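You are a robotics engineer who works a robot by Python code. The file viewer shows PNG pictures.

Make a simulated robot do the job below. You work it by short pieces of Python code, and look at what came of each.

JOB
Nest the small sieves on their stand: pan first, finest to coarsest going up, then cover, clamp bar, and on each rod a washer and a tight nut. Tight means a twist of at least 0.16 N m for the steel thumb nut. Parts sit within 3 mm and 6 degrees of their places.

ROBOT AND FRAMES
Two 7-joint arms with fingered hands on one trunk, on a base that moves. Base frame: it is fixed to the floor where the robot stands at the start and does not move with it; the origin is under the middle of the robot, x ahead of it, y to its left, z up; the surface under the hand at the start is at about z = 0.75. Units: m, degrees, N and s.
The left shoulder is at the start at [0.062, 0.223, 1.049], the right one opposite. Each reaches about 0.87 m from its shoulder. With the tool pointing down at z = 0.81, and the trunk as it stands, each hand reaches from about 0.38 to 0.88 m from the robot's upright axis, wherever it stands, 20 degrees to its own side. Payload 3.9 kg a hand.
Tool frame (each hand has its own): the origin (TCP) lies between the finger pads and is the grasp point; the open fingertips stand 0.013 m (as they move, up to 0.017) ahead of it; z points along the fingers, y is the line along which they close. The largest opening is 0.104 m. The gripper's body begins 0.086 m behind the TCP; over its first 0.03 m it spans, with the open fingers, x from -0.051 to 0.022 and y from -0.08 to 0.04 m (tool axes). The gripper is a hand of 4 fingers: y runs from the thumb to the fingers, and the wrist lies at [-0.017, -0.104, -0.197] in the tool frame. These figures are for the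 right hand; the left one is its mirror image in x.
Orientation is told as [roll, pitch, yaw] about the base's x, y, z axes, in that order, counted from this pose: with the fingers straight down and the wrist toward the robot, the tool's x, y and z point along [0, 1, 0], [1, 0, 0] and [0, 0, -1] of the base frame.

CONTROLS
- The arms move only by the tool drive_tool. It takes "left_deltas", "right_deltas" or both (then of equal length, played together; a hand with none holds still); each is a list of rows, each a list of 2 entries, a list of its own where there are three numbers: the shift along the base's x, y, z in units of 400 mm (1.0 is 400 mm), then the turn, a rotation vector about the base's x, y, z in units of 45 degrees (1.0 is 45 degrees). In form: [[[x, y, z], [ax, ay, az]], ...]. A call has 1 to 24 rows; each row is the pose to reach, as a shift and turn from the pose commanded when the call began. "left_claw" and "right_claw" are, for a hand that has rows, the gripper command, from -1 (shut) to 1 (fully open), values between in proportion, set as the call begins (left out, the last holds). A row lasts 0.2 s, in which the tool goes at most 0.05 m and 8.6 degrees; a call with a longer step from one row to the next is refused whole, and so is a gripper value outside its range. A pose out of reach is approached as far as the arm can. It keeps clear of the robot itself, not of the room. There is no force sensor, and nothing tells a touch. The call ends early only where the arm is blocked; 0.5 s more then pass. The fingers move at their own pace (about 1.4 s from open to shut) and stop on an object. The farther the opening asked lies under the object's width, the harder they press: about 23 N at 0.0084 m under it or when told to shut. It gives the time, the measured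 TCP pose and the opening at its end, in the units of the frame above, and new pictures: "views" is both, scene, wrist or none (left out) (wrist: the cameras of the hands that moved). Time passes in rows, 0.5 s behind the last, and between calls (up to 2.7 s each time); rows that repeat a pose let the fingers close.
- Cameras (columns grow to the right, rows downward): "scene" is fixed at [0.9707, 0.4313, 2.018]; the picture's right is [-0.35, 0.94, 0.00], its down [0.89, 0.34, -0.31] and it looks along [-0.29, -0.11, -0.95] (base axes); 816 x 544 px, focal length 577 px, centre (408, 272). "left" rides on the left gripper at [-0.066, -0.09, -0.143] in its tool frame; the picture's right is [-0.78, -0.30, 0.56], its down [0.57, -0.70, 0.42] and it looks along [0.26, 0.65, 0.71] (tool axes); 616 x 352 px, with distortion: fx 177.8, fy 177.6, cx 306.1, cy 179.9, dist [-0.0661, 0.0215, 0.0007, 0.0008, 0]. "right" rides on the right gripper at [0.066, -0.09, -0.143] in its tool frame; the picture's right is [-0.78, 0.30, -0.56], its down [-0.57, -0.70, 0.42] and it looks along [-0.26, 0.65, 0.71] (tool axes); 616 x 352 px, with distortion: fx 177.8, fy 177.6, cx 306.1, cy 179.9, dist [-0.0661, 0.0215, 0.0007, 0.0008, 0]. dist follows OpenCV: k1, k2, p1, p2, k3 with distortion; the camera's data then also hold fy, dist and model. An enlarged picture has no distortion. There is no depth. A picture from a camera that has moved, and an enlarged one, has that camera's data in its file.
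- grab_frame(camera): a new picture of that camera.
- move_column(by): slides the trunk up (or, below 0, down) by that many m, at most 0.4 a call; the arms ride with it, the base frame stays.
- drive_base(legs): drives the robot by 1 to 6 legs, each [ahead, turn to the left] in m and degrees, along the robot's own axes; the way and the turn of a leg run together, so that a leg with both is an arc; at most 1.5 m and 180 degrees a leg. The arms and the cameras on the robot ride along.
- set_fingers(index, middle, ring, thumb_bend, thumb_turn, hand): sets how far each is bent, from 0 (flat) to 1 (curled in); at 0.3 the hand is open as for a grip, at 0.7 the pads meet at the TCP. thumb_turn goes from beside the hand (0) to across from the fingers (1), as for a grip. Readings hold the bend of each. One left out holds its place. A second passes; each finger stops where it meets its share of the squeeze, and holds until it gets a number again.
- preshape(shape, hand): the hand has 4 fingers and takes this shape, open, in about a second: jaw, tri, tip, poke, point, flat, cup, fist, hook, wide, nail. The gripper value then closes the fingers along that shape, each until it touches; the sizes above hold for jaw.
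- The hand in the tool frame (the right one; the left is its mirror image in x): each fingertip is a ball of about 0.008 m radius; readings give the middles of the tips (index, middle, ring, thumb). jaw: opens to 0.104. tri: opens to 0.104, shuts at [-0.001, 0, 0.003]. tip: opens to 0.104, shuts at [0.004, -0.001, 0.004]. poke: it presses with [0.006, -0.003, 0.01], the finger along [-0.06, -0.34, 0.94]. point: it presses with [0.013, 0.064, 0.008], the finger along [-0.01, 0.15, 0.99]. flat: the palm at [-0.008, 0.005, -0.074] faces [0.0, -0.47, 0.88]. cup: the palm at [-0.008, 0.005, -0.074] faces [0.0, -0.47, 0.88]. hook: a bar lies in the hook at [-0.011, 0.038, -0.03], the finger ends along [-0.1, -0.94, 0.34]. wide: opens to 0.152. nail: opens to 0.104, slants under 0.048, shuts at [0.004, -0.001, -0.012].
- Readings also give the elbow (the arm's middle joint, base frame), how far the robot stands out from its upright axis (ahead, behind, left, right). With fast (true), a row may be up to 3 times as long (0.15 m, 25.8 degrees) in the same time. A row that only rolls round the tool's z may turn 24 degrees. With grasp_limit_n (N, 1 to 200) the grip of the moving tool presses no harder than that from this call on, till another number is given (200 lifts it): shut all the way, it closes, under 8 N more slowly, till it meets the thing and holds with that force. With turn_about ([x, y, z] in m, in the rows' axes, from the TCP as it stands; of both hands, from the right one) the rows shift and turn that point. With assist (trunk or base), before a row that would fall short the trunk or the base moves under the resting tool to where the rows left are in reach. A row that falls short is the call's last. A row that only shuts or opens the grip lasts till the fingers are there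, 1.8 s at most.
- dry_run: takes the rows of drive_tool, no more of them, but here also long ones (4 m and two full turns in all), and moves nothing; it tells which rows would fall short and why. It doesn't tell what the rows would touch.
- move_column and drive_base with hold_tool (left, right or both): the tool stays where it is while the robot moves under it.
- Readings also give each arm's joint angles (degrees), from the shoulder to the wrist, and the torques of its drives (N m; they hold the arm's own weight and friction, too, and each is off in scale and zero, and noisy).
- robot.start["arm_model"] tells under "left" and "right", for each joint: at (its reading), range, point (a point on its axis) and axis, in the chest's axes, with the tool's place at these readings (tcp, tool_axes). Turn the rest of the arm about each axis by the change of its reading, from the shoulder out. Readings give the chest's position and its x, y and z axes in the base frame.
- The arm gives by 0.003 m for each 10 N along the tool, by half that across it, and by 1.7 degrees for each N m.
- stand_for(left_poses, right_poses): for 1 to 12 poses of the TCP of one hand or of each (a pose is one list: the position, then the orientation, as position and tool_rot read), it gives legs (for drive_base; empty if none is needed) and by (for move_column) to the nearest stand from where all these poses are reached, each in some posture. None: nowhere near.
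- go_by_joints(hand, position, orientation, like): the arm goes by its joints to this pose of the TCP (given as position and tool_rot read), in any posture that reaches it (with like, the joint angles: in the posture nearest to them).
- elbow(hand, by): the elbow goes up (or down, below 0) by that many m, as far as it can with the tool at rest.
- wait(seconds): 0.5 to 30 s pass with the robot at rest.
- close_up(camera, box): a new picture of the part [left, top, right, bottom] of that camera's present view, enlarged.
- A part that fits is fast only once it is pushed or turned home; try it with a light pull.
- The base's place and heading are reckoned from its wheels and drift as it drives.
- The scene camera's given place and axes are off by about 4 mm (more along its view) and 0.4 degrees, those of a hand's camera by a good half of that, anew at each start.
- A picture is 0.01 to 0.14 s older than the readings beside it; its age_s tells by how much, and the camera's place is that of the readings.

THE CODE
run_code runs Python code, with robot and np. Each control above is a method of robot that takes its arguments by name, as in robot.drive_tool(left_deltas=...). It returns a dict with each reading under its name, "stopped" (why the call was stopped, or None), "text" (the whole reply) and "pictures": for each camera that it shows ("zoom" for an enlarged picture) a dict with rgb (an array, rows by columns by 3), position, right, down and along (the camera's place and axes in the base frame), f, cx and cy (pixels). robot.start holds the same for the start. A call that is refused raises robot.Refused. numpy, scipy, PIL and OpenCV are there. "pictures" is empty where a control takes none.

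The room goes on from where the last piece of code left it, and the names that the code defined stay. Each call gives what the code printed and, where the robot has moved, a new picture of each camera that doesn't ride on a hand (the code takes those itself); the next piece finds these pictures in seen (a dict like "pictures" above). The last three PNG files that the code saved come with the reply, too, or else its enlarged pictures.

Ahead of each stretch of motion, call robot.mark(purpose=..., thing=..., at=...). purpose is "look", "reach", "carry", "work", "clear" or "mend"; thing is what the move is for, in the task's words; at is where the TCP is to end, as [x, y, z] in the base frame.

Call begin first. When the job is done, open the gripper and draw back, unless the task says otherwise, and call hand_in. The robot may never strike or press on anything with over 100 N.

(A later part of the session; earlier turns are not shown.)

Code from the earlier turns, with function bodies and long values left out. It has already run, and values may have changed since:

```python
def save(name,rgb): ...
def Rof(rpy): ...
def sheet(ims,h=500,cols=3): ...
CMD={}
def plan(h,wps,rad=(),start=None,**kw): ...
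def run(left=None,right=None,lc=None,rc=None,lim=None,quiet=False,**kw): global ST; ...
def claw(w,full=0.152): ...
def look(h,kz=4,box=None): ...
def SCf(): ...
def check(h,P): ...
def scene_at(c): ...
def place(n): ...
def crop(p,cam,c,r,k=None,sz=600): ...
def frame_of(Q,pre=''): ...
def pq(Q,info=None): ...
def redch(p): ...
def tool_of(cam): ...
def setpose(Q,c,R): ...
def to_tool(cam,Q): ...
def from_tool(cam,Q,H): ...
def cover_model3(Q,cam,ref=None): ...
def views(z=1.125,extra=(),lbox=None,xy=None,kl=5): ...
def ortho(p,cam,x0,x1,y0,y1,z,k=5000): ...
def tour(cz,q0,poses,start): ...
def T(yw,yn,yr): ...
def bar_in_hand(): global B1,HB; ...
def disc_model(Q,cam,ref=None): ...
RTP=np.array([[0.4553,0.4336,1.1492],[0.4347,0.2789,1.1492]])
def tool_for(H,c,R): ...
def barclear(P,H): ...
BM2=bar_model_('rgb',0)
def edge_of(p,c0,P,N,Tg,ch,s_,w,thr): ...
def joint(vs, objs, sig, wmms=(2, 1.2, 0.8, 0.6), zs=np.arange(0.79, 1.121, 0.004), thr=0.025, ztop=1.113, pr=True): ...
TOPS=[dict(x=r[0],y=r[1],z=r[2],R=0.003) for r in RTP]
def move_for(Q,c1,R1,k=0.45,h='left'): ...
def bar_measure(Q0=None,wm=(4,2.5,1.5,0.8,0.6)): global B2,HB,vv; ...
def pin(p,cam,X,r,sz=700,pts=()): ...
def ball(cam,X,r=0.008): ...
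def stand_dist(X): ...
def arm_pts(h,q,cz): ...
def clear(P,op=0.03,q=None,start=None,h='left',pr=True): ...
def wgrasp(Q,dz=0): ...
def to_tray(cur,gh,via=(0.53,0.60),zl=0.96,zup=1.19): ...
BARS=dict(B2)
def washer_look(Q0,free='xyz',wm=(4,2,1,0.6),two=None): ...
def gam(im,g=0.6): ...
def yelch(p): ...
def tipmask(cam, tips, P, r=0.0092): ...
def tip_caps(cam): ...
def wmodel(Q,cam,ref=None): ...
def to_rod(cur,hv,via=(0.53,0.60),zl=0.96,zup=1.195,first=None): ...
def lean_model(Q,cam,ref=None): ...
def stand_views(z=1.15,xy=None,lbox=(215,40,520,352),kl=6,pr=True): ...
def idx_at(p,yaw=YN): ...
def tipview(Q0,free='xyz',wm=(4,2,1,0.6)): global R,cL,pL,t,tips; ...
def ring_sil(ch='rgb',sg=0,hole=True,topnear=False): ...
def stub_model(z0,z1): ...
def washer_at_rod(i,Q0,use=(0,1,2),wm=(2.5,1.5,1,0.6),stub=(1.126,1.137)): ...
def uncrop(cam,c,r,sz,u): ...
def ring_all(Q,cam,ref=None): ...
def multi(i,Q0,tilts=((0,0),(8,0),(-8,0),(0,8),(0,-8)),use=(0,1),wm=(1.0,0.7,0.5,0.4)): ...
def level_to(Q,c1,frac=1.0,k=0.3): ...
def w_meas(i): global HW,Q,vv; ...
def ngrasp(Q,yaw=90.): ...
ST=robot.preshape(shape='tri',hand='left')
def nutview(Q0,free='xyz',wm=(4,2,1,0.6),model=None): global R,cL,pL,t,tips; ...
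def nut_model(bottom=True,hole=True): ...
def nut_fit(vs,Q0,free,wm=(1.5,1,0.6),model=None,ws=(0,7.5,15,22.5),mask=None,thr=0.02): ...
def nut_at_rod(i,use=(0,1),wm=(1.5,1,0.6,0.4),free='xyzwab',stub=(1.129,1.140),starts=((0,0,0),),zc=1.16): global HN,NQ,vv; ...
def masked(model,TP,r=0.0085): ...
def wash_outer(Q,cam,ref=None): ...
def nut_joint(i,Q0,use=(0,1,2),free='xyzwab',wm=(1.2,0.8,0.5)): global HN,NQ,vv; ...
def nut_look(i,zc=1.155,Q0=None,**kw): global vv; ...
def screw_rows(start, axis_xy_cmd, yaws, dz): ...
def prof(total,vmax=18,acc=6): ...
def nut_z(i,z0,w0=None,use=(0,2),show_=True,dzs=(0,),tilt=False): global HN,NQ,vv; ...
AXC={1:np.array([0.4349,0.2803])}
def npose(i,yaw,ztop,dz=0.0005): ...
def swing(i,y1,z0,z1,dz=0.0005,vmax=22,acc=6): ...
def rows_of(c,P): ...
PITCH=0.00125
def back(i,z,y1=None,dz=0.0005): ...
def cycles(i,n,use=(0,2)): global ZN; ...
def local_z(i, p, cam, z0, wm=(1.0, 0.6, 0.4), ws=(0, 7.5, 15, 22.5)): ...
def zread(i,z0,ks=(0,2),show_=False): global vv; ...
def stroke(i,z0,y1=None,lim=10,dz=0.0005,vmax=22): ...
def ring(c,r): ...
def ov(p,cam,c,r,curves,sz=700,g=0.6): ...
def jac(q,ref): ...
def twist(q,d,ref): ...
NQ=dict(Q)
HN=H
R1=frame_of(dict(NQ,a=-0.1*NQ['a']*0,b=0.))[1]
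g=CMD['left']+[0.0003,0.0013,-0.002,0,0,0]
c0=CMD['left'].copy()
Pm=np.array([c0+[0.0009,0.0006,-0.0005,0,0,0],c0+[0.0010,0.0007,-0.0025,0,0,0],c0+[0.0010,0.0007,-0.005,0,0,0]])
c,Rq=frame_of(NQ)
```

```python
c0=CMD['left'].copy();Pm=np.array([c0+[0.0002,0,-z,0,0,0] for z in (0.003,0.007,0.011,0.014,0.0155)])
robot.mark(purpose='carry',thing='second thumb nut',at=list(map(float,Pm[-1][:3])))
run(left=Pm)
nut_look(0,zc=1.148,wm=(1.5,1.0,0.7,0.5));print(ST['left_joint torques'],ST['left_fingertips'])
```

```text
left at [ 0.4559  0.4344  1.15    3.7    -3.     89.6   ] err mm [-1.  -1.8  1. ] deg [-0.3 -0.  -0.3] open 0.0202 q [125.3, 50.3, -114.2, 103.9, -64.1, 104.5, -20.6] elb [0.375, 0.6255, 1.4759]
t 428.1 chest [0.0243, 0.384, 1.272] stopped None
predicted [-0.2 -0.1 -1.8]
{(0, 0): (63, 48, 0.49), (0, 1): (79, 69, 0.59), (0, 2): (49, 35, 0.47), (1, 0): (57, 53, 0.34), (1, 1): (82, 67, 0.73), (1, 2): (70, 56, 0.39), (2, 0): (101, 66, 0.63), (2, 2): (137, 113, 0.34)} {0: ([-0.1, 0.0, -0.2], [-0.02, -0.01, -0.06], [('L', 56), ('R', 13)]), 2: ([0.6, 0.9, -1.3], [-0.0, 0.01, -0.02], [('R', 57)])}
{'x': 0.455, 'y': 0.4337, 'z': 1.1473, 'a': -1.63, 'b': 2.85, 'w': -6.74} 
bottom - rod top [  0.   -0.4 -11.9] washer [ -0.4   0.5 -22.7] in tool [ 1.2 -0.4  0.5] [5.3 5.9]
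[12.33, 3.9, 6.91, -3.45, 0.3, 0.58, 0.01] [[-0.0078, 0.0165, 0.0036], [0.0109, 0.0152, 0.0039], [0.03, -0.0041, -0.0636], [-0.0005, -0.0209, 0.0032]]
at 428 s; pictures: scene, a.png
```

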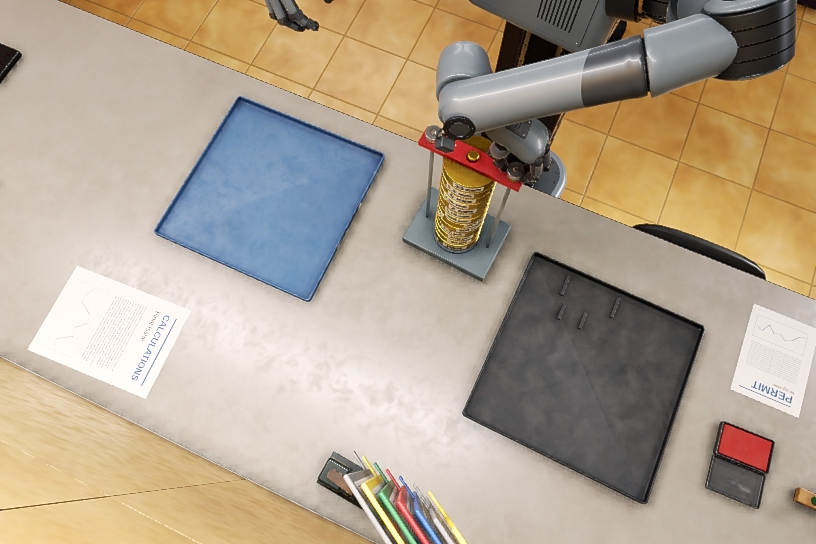

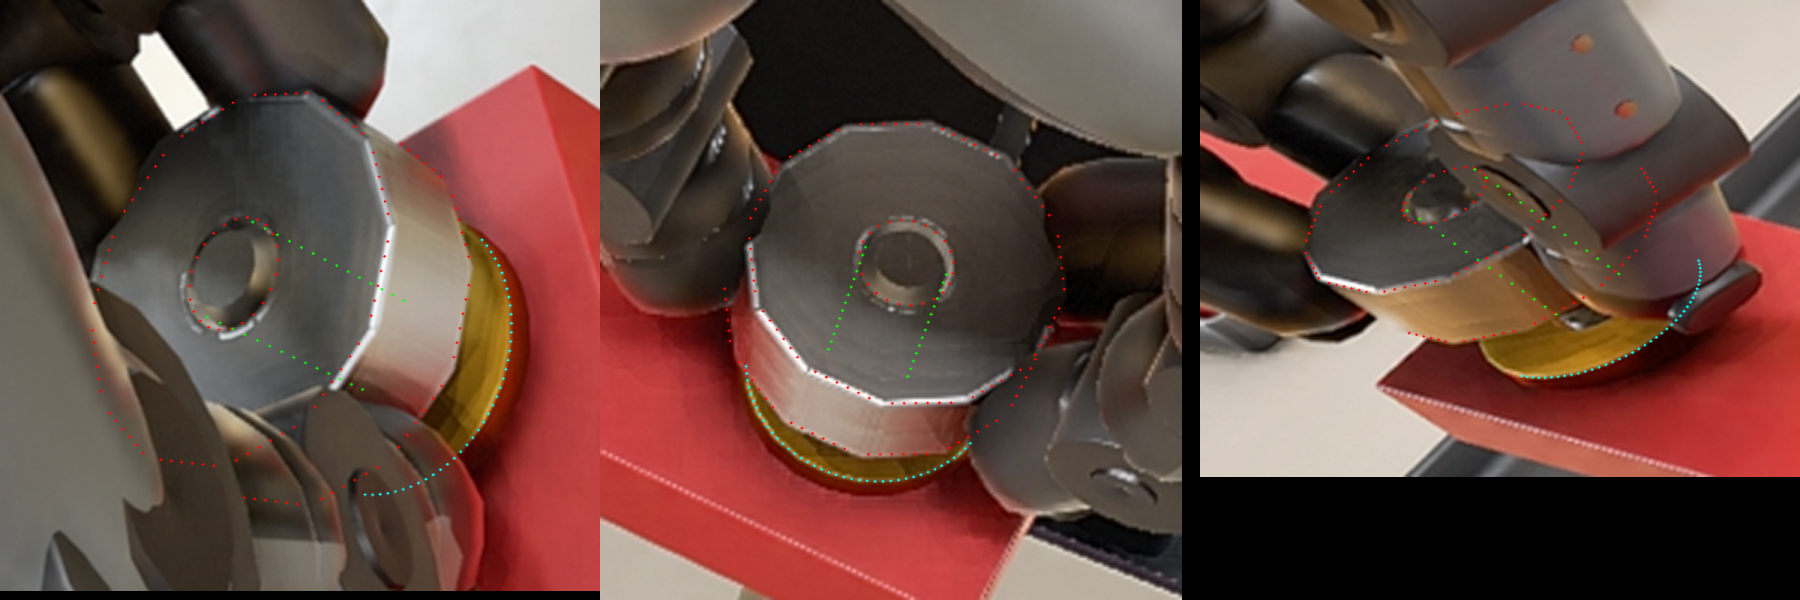

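```python
c0=CMD['left'].copy();h0=HN[0].copy();ax=c0[:3]+Rof(c0[3:])@h0;print(ax,AXC[0])
d=prof(-38-c0[5],15,5);f=d/d[-1];Pm=[]
for a,b in zip(d,f):
    o=np.r_[c0[3:5],c0[5]+a];cc=ax+np.r_[(AXC[0]-ax[:2])*min(1,2*b),-0.0008*min(1,4*b)-PITCH*abs(a)/360];Pm.append(np.r_[cc-Rof(o)@h0,o])
Pm=np.array(Pm);print(Pm.round(4));clear(Pm,0.03);check('left',Pm)
robot.mark(purpose='work',thing='second thumb nut',at=list(map(float,Pm[-1][:3])))
run(left=Pm,lim=10);print(ST['left_joint torques'],ST['left_fingertips'])
ZN,c=zread(0,1.1468)
```

```text
[0.4557 0.4358 1.1486] [0.4558 0.4353]
[[  0.4569   0.4361   1.1489   3.9971  -2.9551  85.1599]
 [  0.457    0.4358   1.1486   3.9971  -2.9551  75.6861]
 [  0.457    0.4353   1.1482   3.9971  -2.9551  61.4753]
 [  0.4569   0.4349   1.1481   3.9971  -2.9551  47.2646]
 [  0.4568   0.4345   1.148    3.9971  -2.9551  33.0538]
 [  0.4566   0.4343   1.148    3.9971  -2.9551  18.843 ]
 [  0.4563   0.4341   1.1479   3.9971  -2.9551   4.6323]
 [  0.456    0.434    1.1479   3.9971  -2.9551  -9.5785]
 [  0.4557   0.434    1.1478   3.9971  -2.9551 -23.7892]
 [  0.4554   0.4341   1.1478   3.9971  -2.9551 -33.2631]
 [  0.4553   0.4341   1.1478   3.9971  -2.9551 -38.    ]]
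rows 11 hand [10, 10, 10, 10, 10, 10, 11, 12, 12, 11, 11] forearm 174 193 margin 4(j4) [ 129.   98. -117.  138.  -96.   48. -140.]
left at [  0.4548   0.4326   1.1478   4.1     -3.2    -38.6   ] err mm [-0.5 -1.5  0. ] deg [ 0.1 -0.2 -0.6] open 0.0213 q [123.9, 98.5, -111.2, 138.6, -96.4, 48.3, -140.0] elb [0.2617, 0.8239, 1.416]
t 430.7 chest [0.0254, 0.3843, 1.2712] stopped None
[5.64, -2.13, 5.87, -0.89, 0.91, -0.6, -0.05] [[-0.0078, 0.0165, 0.0036], [0.0109, 0.0152, 0.0039], [0.03, -0.0041, -0.0636], [0.001, -0.0204, 0.0023]]
t 430.7 nut top 1.1476 gap 11.1 [(1.1476, np.float64(16.4), (143, 135, 0.26)), (1.1474, np.float64(16.2), (129, 100, 0.46))] in tool [ 1.6 -0.4 -1.4]
at 431 s; pictures: scene, a.png
```

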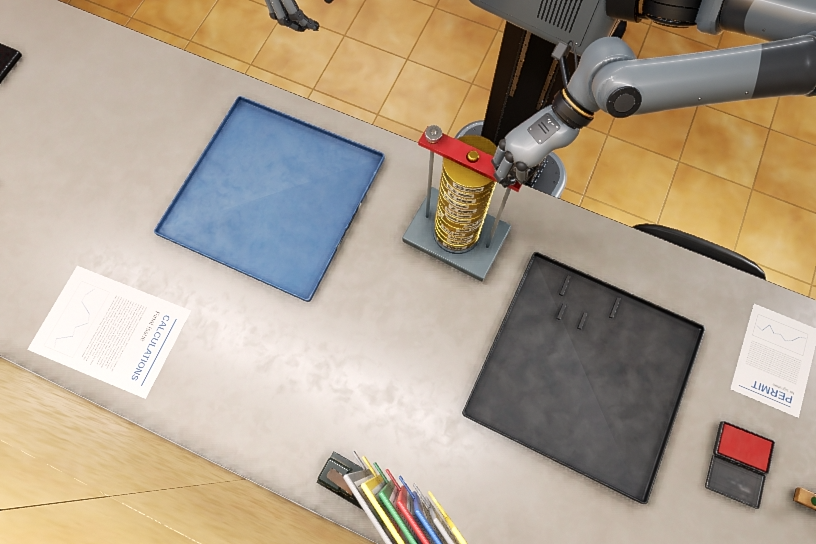

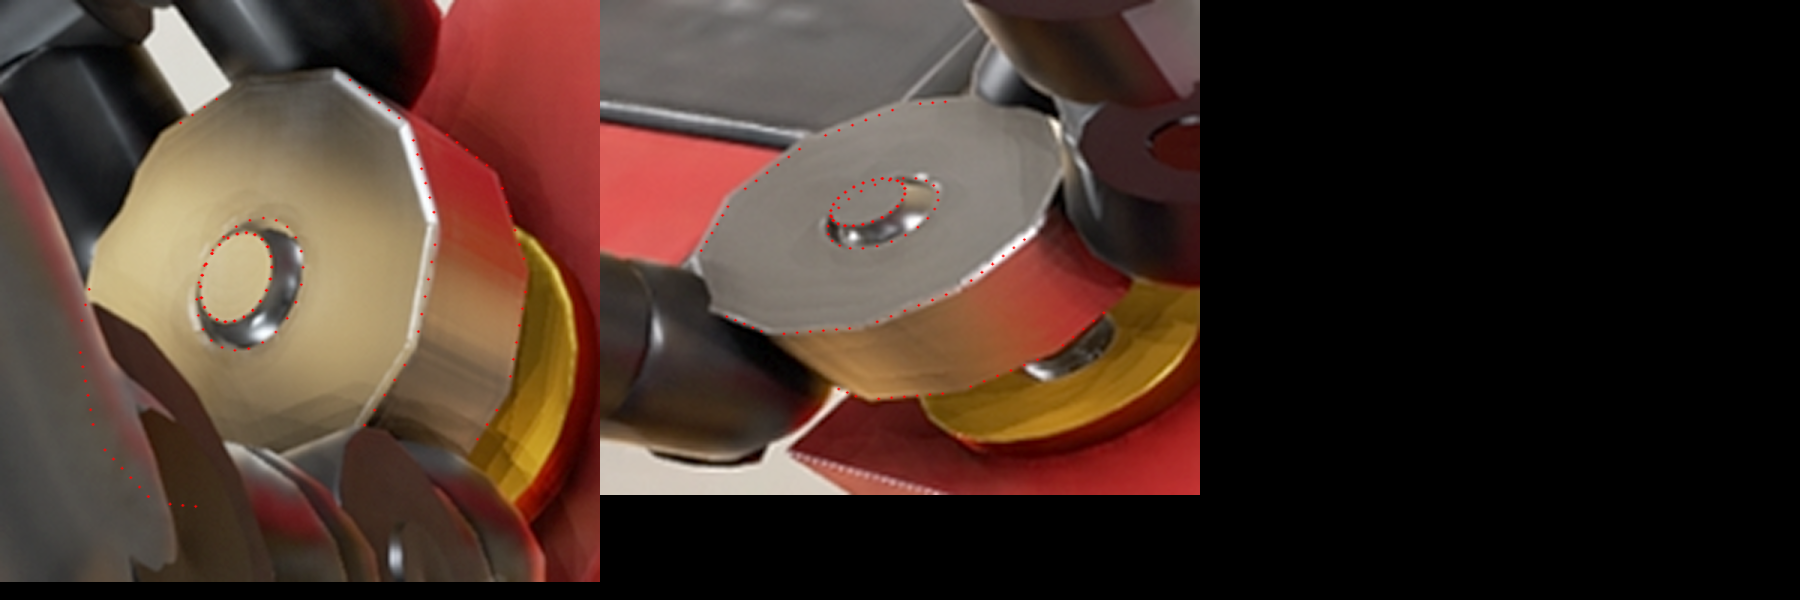

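```python
YLO,YHI=-45.,272.
Pb=swing(0,YHI,ZN,ZN);hd,fd,Qs=clear(Pb,0.042);check('left',Pb)
back(0,ZN);print(ST['left_joint angles'],ST["left joints allow a turn about the tool's z of"])
Ps=swing(0,YLO,ZN,ZN-0.0011);clear(Ps,0.03);check('left',Ps)
zo=ZN;zp=stroke(0,ZN);print(ST['left_joint angles']);ZN,c=zread(0,zp);print('advance %.2f'%(1000*(zo-ZN)))
```

```text
rows 17 hand [15, 17, 20, 17, 13, 12, 12, 13, 13, 18, 20, 15, 12, 11, 13, 13, 13] forearm 176 181 margin 5(j4) [ 131.   94. -135.  124.  -40.   44.  124.]
[123.0, 95.0, -126.4, 123.7, -42.1, 44.7, 125.5] [320.0, -30.0]
rows 18 hand [13, 13, 13, 13, 13, 13, 13, 13, 12, 12, 12, 12, 12, 12, 13, 13, 12, 12] forearm 175 192 margin 7(j4) [ 120.  100. -110.  134.  -83.   45. -158.]
stroke t 439.8 err [-0.7 -2.3 -2.4] [ 0.1 -0.1 -0.1] open 0.0218 tq [0.52, -0.68, -0.08]
[112.8, 100.0, -103.3, 134.3, -84.6, 46.1, -157.1]
t 439.8 nut top 1.1466 gap 10.1 [(1.1467, np.float64(7.2), (127, 105, 0.44)), (1.1465, np.float64(7.4), (136, 109, 0.49))] in tool [ 2.6 -0.3 -0.4]
advance 0.95
at 440 s; pictures: scene, a.png
```

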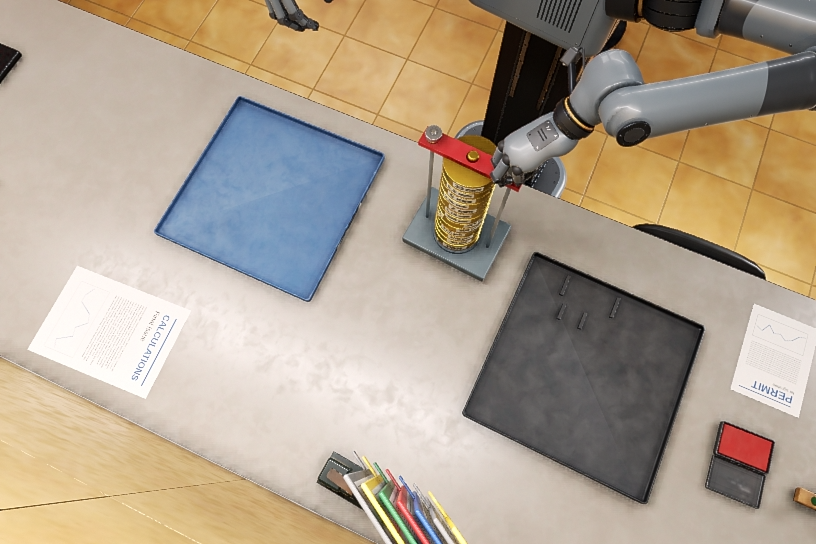

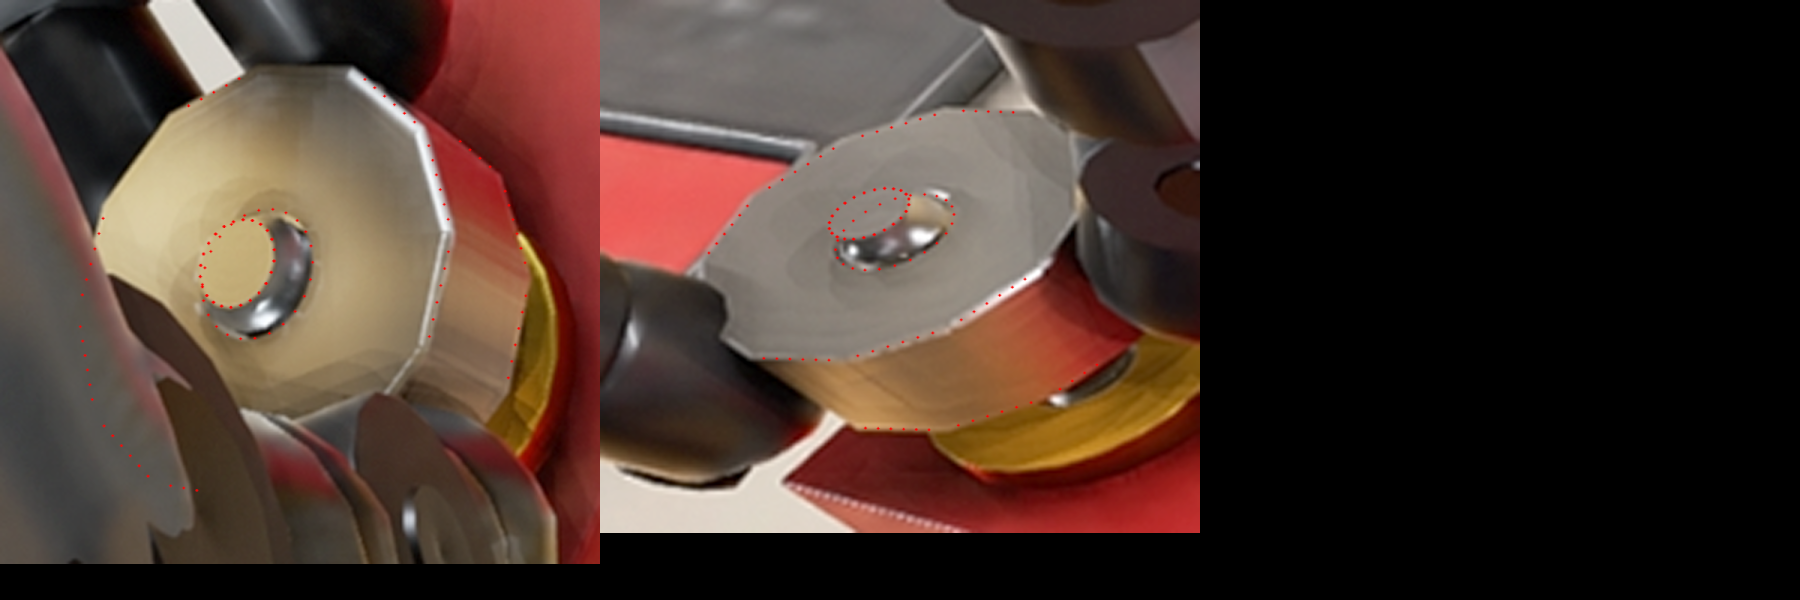

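```python
for k in range(2):
    check('left',swing(0,YHI,ZN,ZN));back(0,ZN);check('left',swing(0,YLO,ZN,ZN-0.0011))
    zo=ZN;zp=stroke(0,ZN);print(ST['left_joint angles']);ZN,c=zread(0,zp);print('advance %.2f'%(1000*(zo-ZN)))
    if abs(ZN-zp)>0.0006: print('unexpected');break
```

```text
stroke t 448.8 err [-0.5 -2.3 -0.9] [ 0.2 -0.1 -0.5] open 0.0193 tq [0.38, -0.19, -0.22]
[111.5, 100.3, -102.3, 134.4, -84.5, 46.0, -157.8]
t 448.8 nut top 1.1453 gap 8.8 [(1.1455, np.float64(27.5), (119, 108, 0.27)), (1.1451, np.float64(4.0), (140, 117, 0.33))] in tool [ 2.3 -0.   0.7]
advance 1.33
stroke t 457.7 err [-0.8 -2.3 -1.8] [ 0.1  0.2 -0.4] open 0.0173 tq [0.2, -0.57, -0.17]
[112.0, 99.9, -102.8, 134.1, -84.2, 46.1, -157.9]
t 457.7 nut top 1.1445 gap 8.0 [(1.1444, np.float64(23.7), (121, 107, 0.2)), (1.1446, np.float64(29.1), (153, 128, 0.43))] in tool [ 2.3 -0.4  0.4]
advance 0.75
at 458 s; pictures: scene, a.png
```

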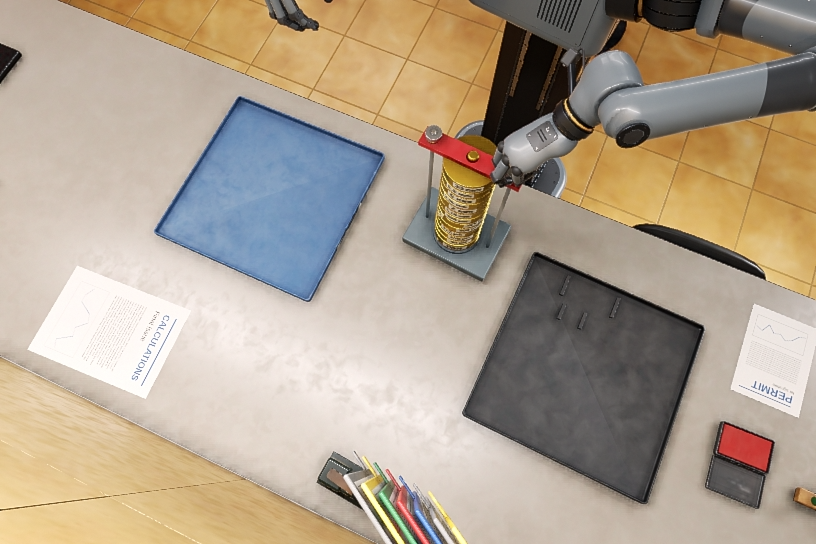

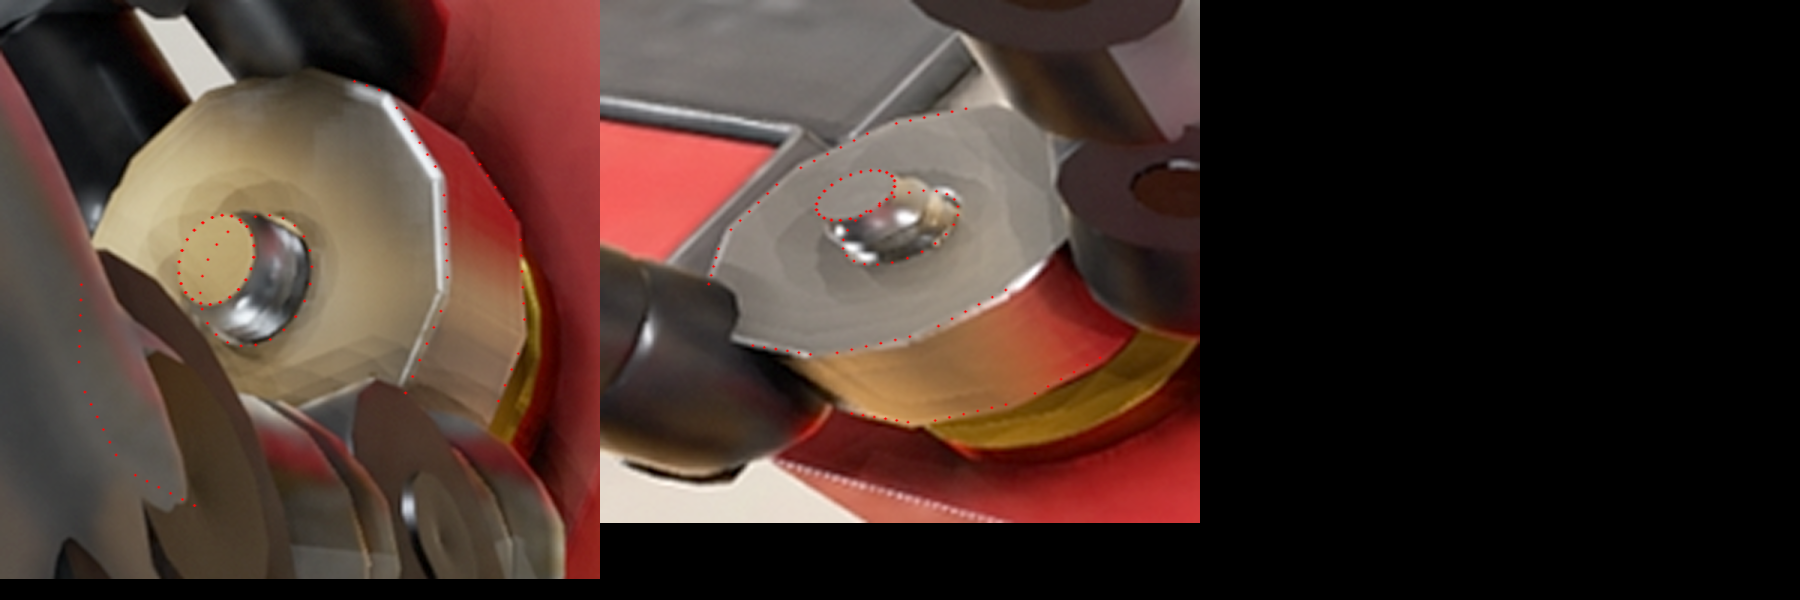

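```python
check('left',swing(0,YHI,ZN,ZN));back(0,ZN);check('left',swing(0,YLO,ZN,ZN-0.0011))
tq0=np.array(ST['left_joint torques'])
zo=ZN;zp=stroke(0,ZN);print(ST['left_joint angles'],ST['left_joint torques'],ST['left_fingertips']);tqF=np.array(ST['left_joint torques']);ZN,c=zread(0,zp);print('advance %.2f'%(1000*(zo-ZN)))
```

```text
stroke t 467.0 err [-2.4 -2.3 -1.9] [ 0.2  0.  -0.1] open 0.0219 tq [-0.11, -0.38, -0.23]
[113.2, 99.8, -104.3, 134.4, -84.8, 45.8, -157.2] [6.69, 0.19, 6.76, -3.74, -0.11, -0.38, -0.23] [[-0.0081, 0.0166, 0.003], [0.0112, 0.0183, 0.0036], [0.0297, -0.0041, -0.0639], [-0.0004, -0.0201, 0.0033]]
t 467.0 nut top 1.1432 gap 6.7 [(1.1435, np.float64(12.9), (125, 112, 0.34)), (1.1429, np.float64(10.1), (144, 124, 0.22))] in tool [2.8 1.  0.5]
advance 1.33
at 467 s; pictures: scene, a.png
```

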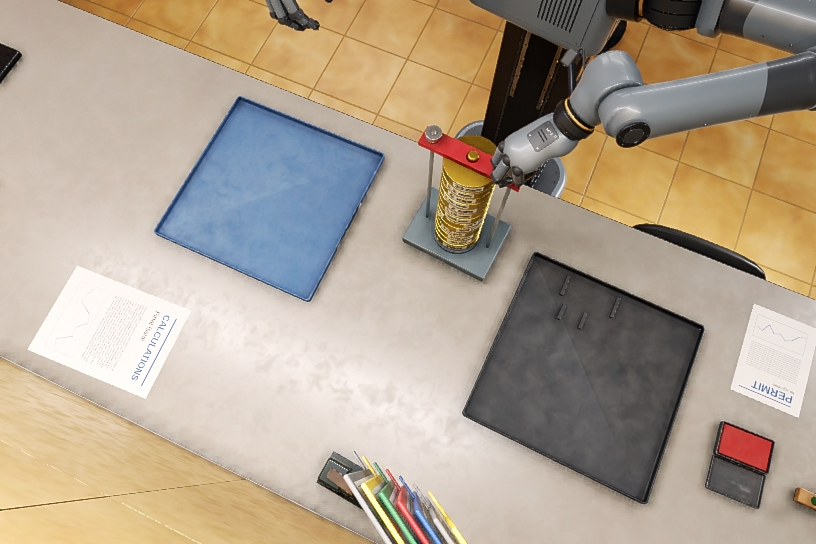

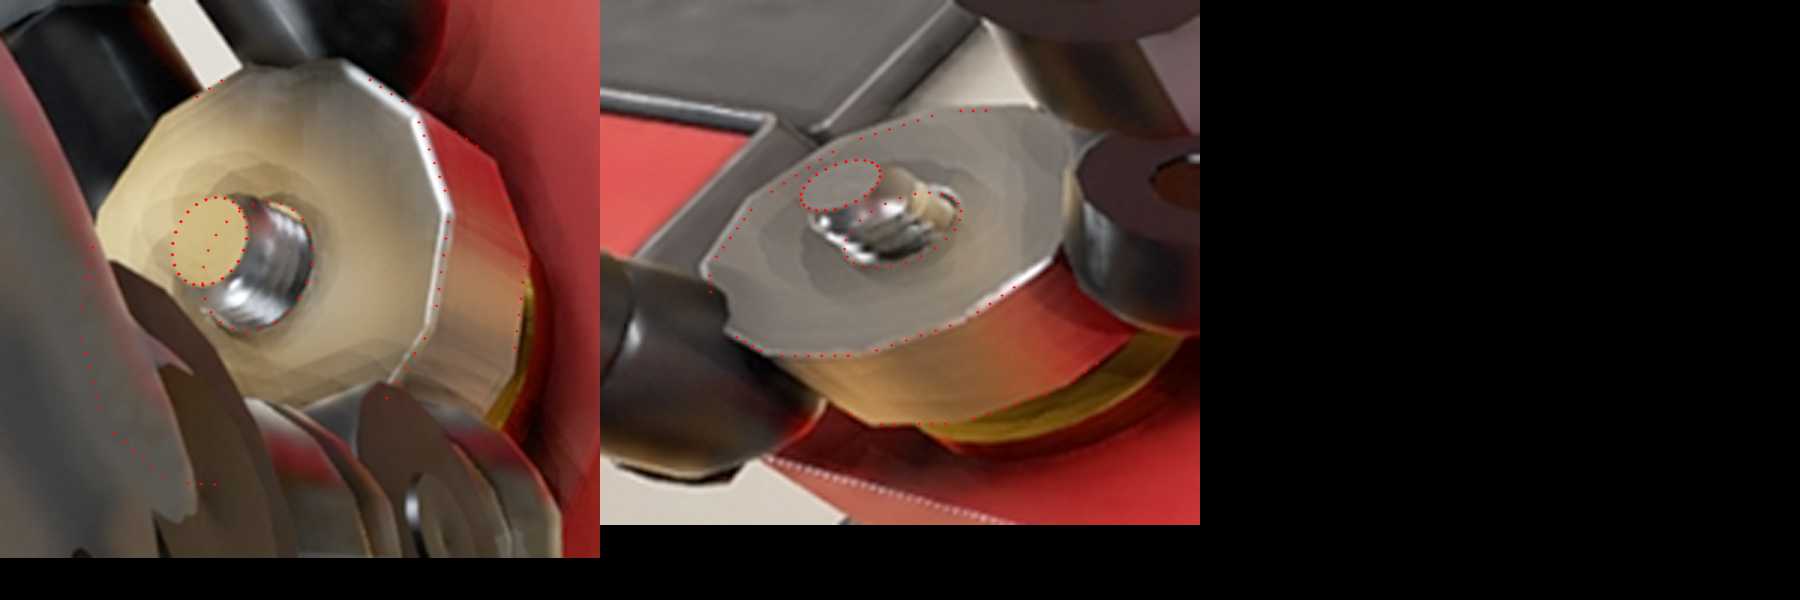

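```python
ZN=1.1433
check('left',swing(0,65,ZN,ZN));back(0,ZN,y1=65);print('free',ST['left_joint torques'])
_=stroke(0,ZN,y1=-43,lim=15,vmax=12);tqA=np.array(ST['left_joint torques']);qA=np.array(ST['left_joint angles']);print(tqA,ST['left_fingertips'])
z,c=zread(0,ZN)
twist(qA,tqA-np.array([6.69,0.19,6.76,-3.74,0.35,-0.5,-0.12]),[0,0,-0.004]);
```

```text
free [11.38, 2.58, 6.95, -3.31, 0.38, 0.69, -0.09]
stroke t 472.4 err [-2.6 -3.1 -1.9] [ 0.3 -0.4  0. ] open 0.0203 tq [0.03, -0.64, -0.35]
[ 8.18  0.06  8.39 -4.11  0.03 -0.64 -0.35] [[-0.0084, 0.0163, 0.0039], [0.0106, 0.0157, 0.0033], [0.0304, -0.0053, -0.0637], [-0.0041, -0.0187, 0.0038]]
t 472.4 nut top 1.1433 gap 6.8 [(1.1431, np.float64(25.0), (83, 69, 0.24)), (1.1433, np.float64(26.4), (148, 115, 0.38))] in tool [ 3.2 -0.1 -0.5]
[ 0.03 -2.54  3.71  0.91 -0.37  0.25] +- [2.29 3.74 1.68 0.75 0.49 0.29] res [-0.16  0.01  0.1   0.   -0.    0.    0.  ]
[ 0.88  1.39  3.33 -0.27] +- [0.81 1.08 1.66 0.08] res [ 0.4  -0.72  0.62  0.41 -0.11  0.05  0.02]
at 472 s; pictures: scene, a.png
```

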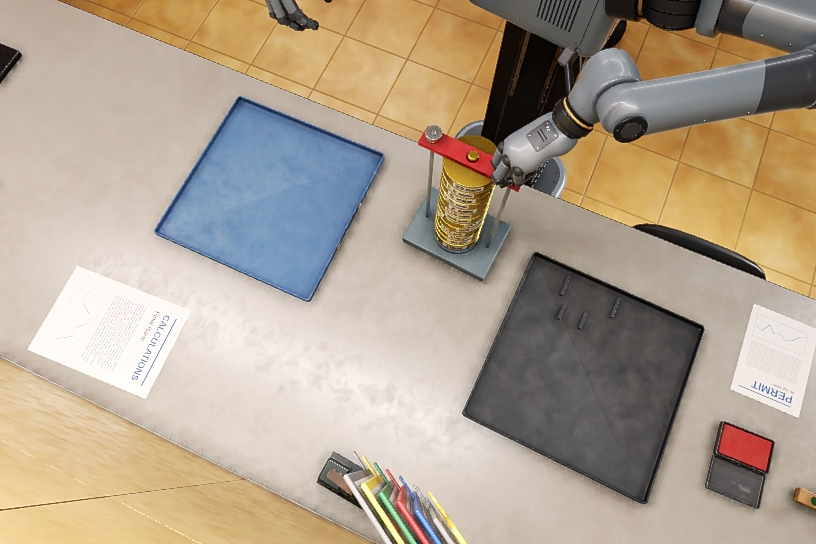

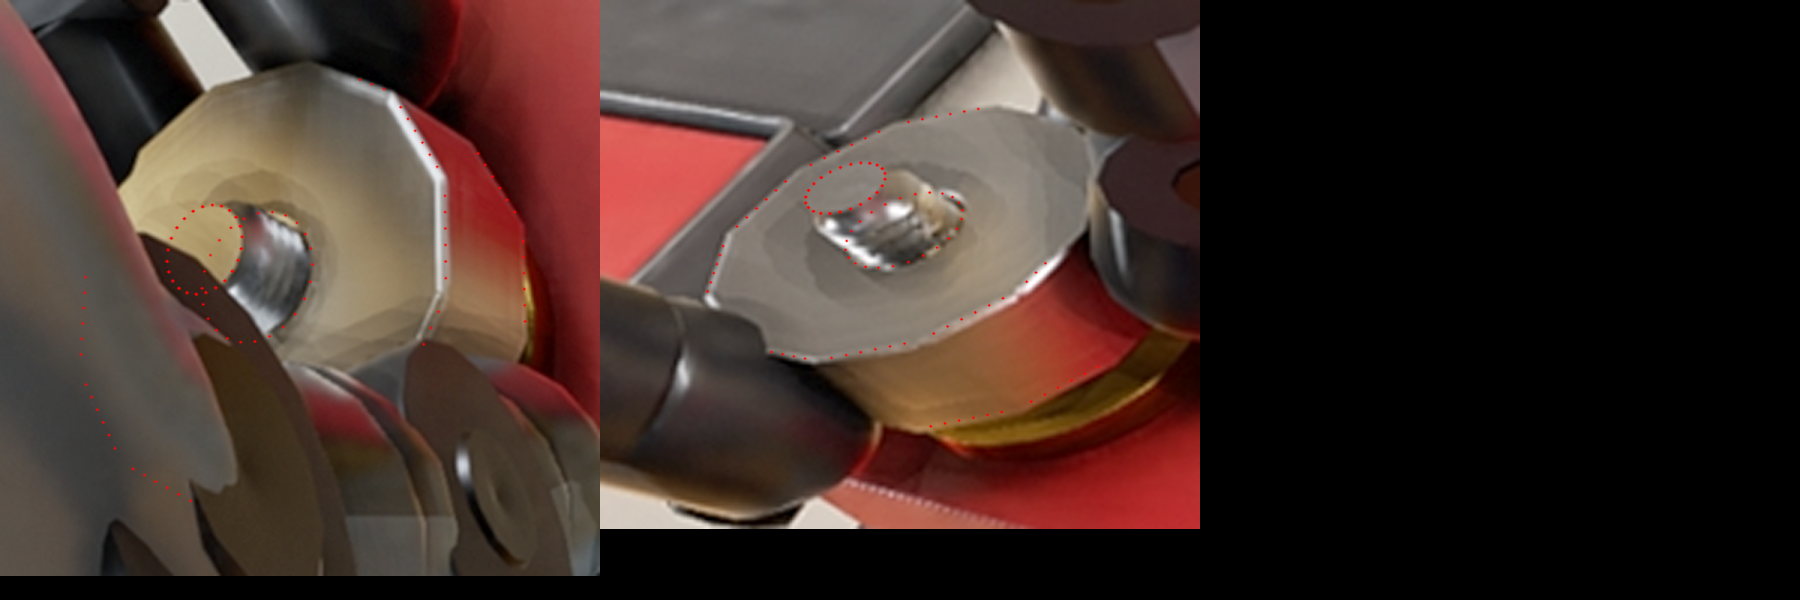

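```python
back(0,ZN,y1=-8);tq0=np.array(ST['left_joint torques']);print('free',tq0,ST['left_opening'])
z,c=zread(0,ZN)
_=stroke(0,ZN,y1=-40,lim=20,vmax=8);tqA=np.array(ST['left_joint torques']);qA=np.array(ST['left_joint angles']);print(tqA,ST['left_fingertips'])
z,c=zread(0,ZN)
twist(qA,tqA-np.array([6.69,0.19,6.76,-3.74,0.35,-0.5,-0.12]),[0,0,-0.004]);
```

```text
free [ 8.45  0.6   7.17 -2.95  0.02 -0.1  -0.1 ] 0.0414
t 473.7 nut top 1.1429 gap 6.4 [(1.1431, np.float64(25.1), (157, 140, 0.28)), (1.1427, np.float64(26.6), (182, 136, 0.59))] in tool [ 2.2 -0.9  0. ]
stroke t 476.2 err [-1.1 -2.2 -1.6] [ 0.2 -0.2  0. ] open 0.02 tq [-0.04, -0.61, -0.39]
[ 7.87  0.87  7.95 -3.71 -0.04 -0.61 -0.39] [[-0.0079, 0.0158, 0.0027], [0.0113, 0.0156, 0.0038], [0.0296, -0.006, -0.0635], [-0.005, -0.0189, 0.0024]]
t 476.2 nut top 1.1433 gap 6.8 [(1.1432, np.float64(22.9), (93, 83, 0.27)), (1.1433, np.float64(25.1), (142, 107, 0.26))] in tool [ 2.3 -0.1 -0.5]
[-2.32  2.27  2.99 -0.1  -0.83  0.03] +- [2.26 3.79 1.69 0.76 0.49 0.3 ] res [-0.09  0.    0.05  0.   -0.    0.    0.  ]
[ 0.89  1.36  2.55 -0.31] +- [0.81 1.05 1.67 0.08] res [ 0.33  0.23  0.41  0.67 -0.13  0.01  0.02]
at 476 s; pictures: scene, a.png
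```

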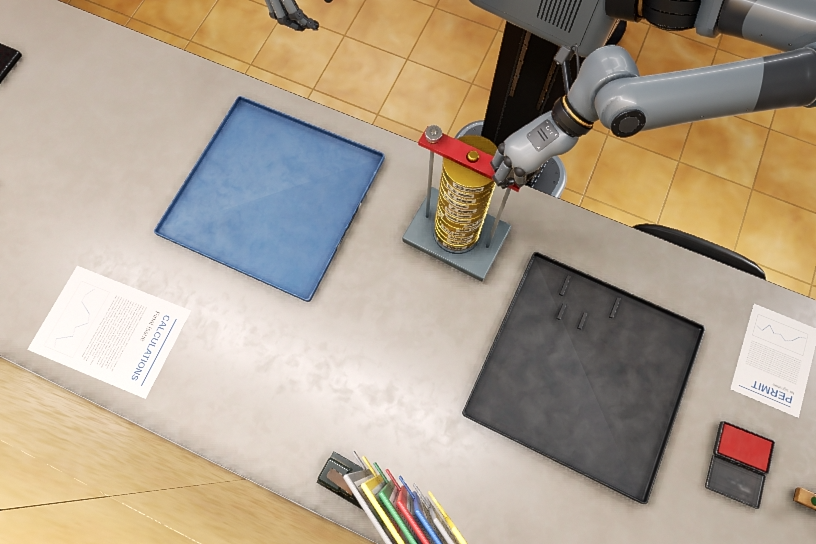

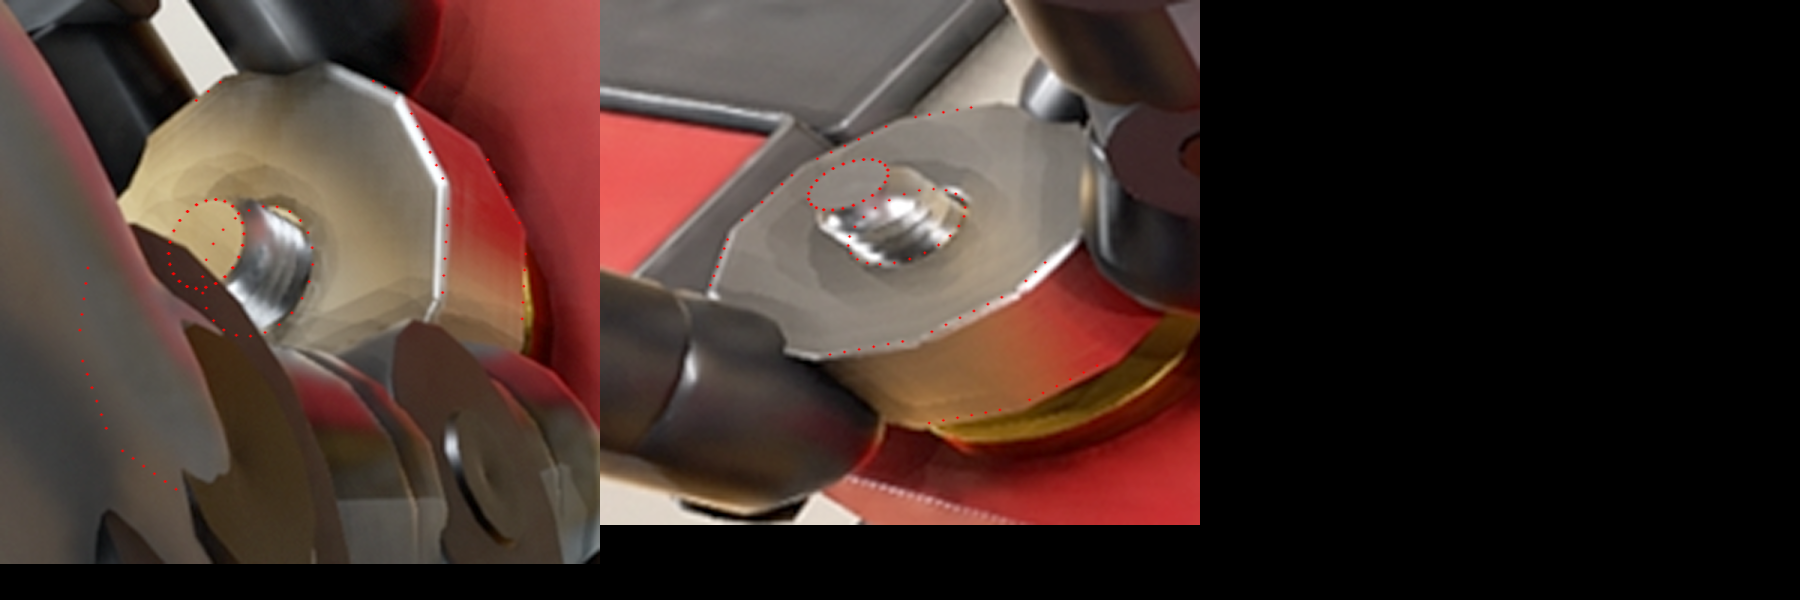

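```python
c0=CMD['left'].copy();end=np.array([0.43,0.62,1.24,0,0,-15.])
P=plan('left',[c0+[0,0,0.05,0,0,0],end],rad=(0.02,))
P=np.vstack([c0,P]);print(P.round(3));clear(P,0.07);check('left',P)
robot.mark(purpose='clear',thing='second thumb nut',at=list(map(float,end[:3])))
run(left=P,lc=claw(0.07,0.104))
```

```text
[[  0.455   0.434   1.146   0.      0.    -40.   ]
 [  0.455   0.434   1.165   0.      0.    -40.   ]
 [  0.454   0.444   1.197   0.      0.    -38.637]
 [  0.448   0.488   1.209   0.      0.    -32.77 ]
 [  0.442   0.532   1.219   0.      0.    -26.786]
 [  0.436   0.575   1.229   0.      0.    -21.036]
 [  0.432   0.605   1.236   0.      0.    -17.018]
 [  0.43    0.62    1.24    0.      0.    -15.   ]]
rows 8 hand [23, 29, 49, 56, 63, 95, 132, 158] forearm 190 375 margin 6(j4) [ 122.  141.  -95.  136.  -79.   77. -163.]
left at [  0.4279   0.617    1.2374   0.2     -0.2    -15.3   ] err mm [-2.1 -3.  -2.6] deg [ 0.2 -0.2 -0.3] open 0.0728 q [124.9, 141.3, -97.6, 137.4, -80.2, 77.5, -162.7] elb [0.086, 0.8623, 1.2994]
t 479.5 chest [0.0248, 0.3844, 1.2745] stopped None
at 479 s; pictures: scene
```

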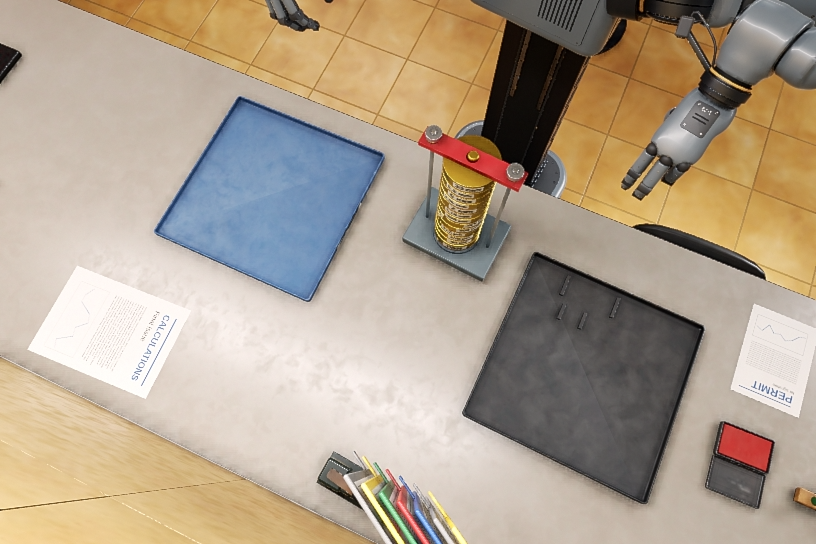

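```python
pL,cL=look('left',6,[330,0,616,352]);redch(pL);pR,cR=look('right',6,[0,60,260,300]);redch(pR);ps,cs=scene_at([*SCf(),1.14]);redch(ps)
vs=[(yelch(pL),cL),(yelch(ps),cs),(yelch(pR),cR)]
try:
    Qs,vs=joint(vs,[(BM2,BARS,'xyzabw',(0,1,2),1),(disc_model,TOPS[0],'',(0,2),0.5),(disc_model,TOPS[1],'',(0,2),0.5)],[(0.002,0.003),None,(0.0015,0.002)],wmms=(3.5,2.5,1.5,0.8),pr=False);pq({k:Qs[0][k] for k in 'xyzabw'})
except Exception as e: print(e)
vv=vs
for i in (0,1):
    for k in range(3):
        try: Q,info,im=local_z(i,*vv[k],1.1432);print('LR'[i],k,round(Q['z'],4),round(np.degrees(Q['w'])%30,1),round(1000*Q['u'],1),round(1000*Q['v'],1),info)
        except Exception as e: print('LR'[i],k,'no view')
ims=[gam(crop(*vs[k],[*SCf(),1.125],0.12,sz=600),0.8) for k in range(3)]
ims+=[gam(crop(*vs[2],[*RTP[0][:2],1.134],0.026,sz=600),0.65),gam(crop(*vs[2],[*RTP[1][:2],1.134],0.026,sz=600),0.65),gam(crop(*vs[0],[*RTP[0][:2],1.134],0.026,sz=600),0.65)]
save('f.png',sheet(ims,600,3))
z=robot.close_up(camera='scene',box=[395,115,545,290])['pictures']['zoom']['rgb'];save('g.png',z)
s0=robot.start['pictures']['scene']['rgb'];s1=robot.grab_frame(camera='scene')['pictures']['scene']['rgb'];save('h.png',np.vstack([s0,s1]))
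```

```text
{'x': 0.4455, 'y': 0.3558, 'z': 1.1241, 'a': -0.01, 'b': 0.26, 'w': -7.34} 
L 0 1.1429 25.3 0.2 0.5 {0: (171, 163, 0.16)}
L 1 1.1431 25.0 0.0 0.3 {0: (193, 181, 0.3)}
L 2 1.1428 25.2 -0.8 0.1 {0: (201, 159, 0.34)}
R 0 1.1429 10.5 -0.3 -0.0 {0: (165, 138, 0.52)}
R 1 1.1428 10.4 -0.1 0.3 {0: (195, 173, 0.22)}
R 2 1.1428 7.7 -0.0 -0.2 {0: (204, 195, 0.22)}
at 479 s; pictures: f.png, g.png, h.png
```

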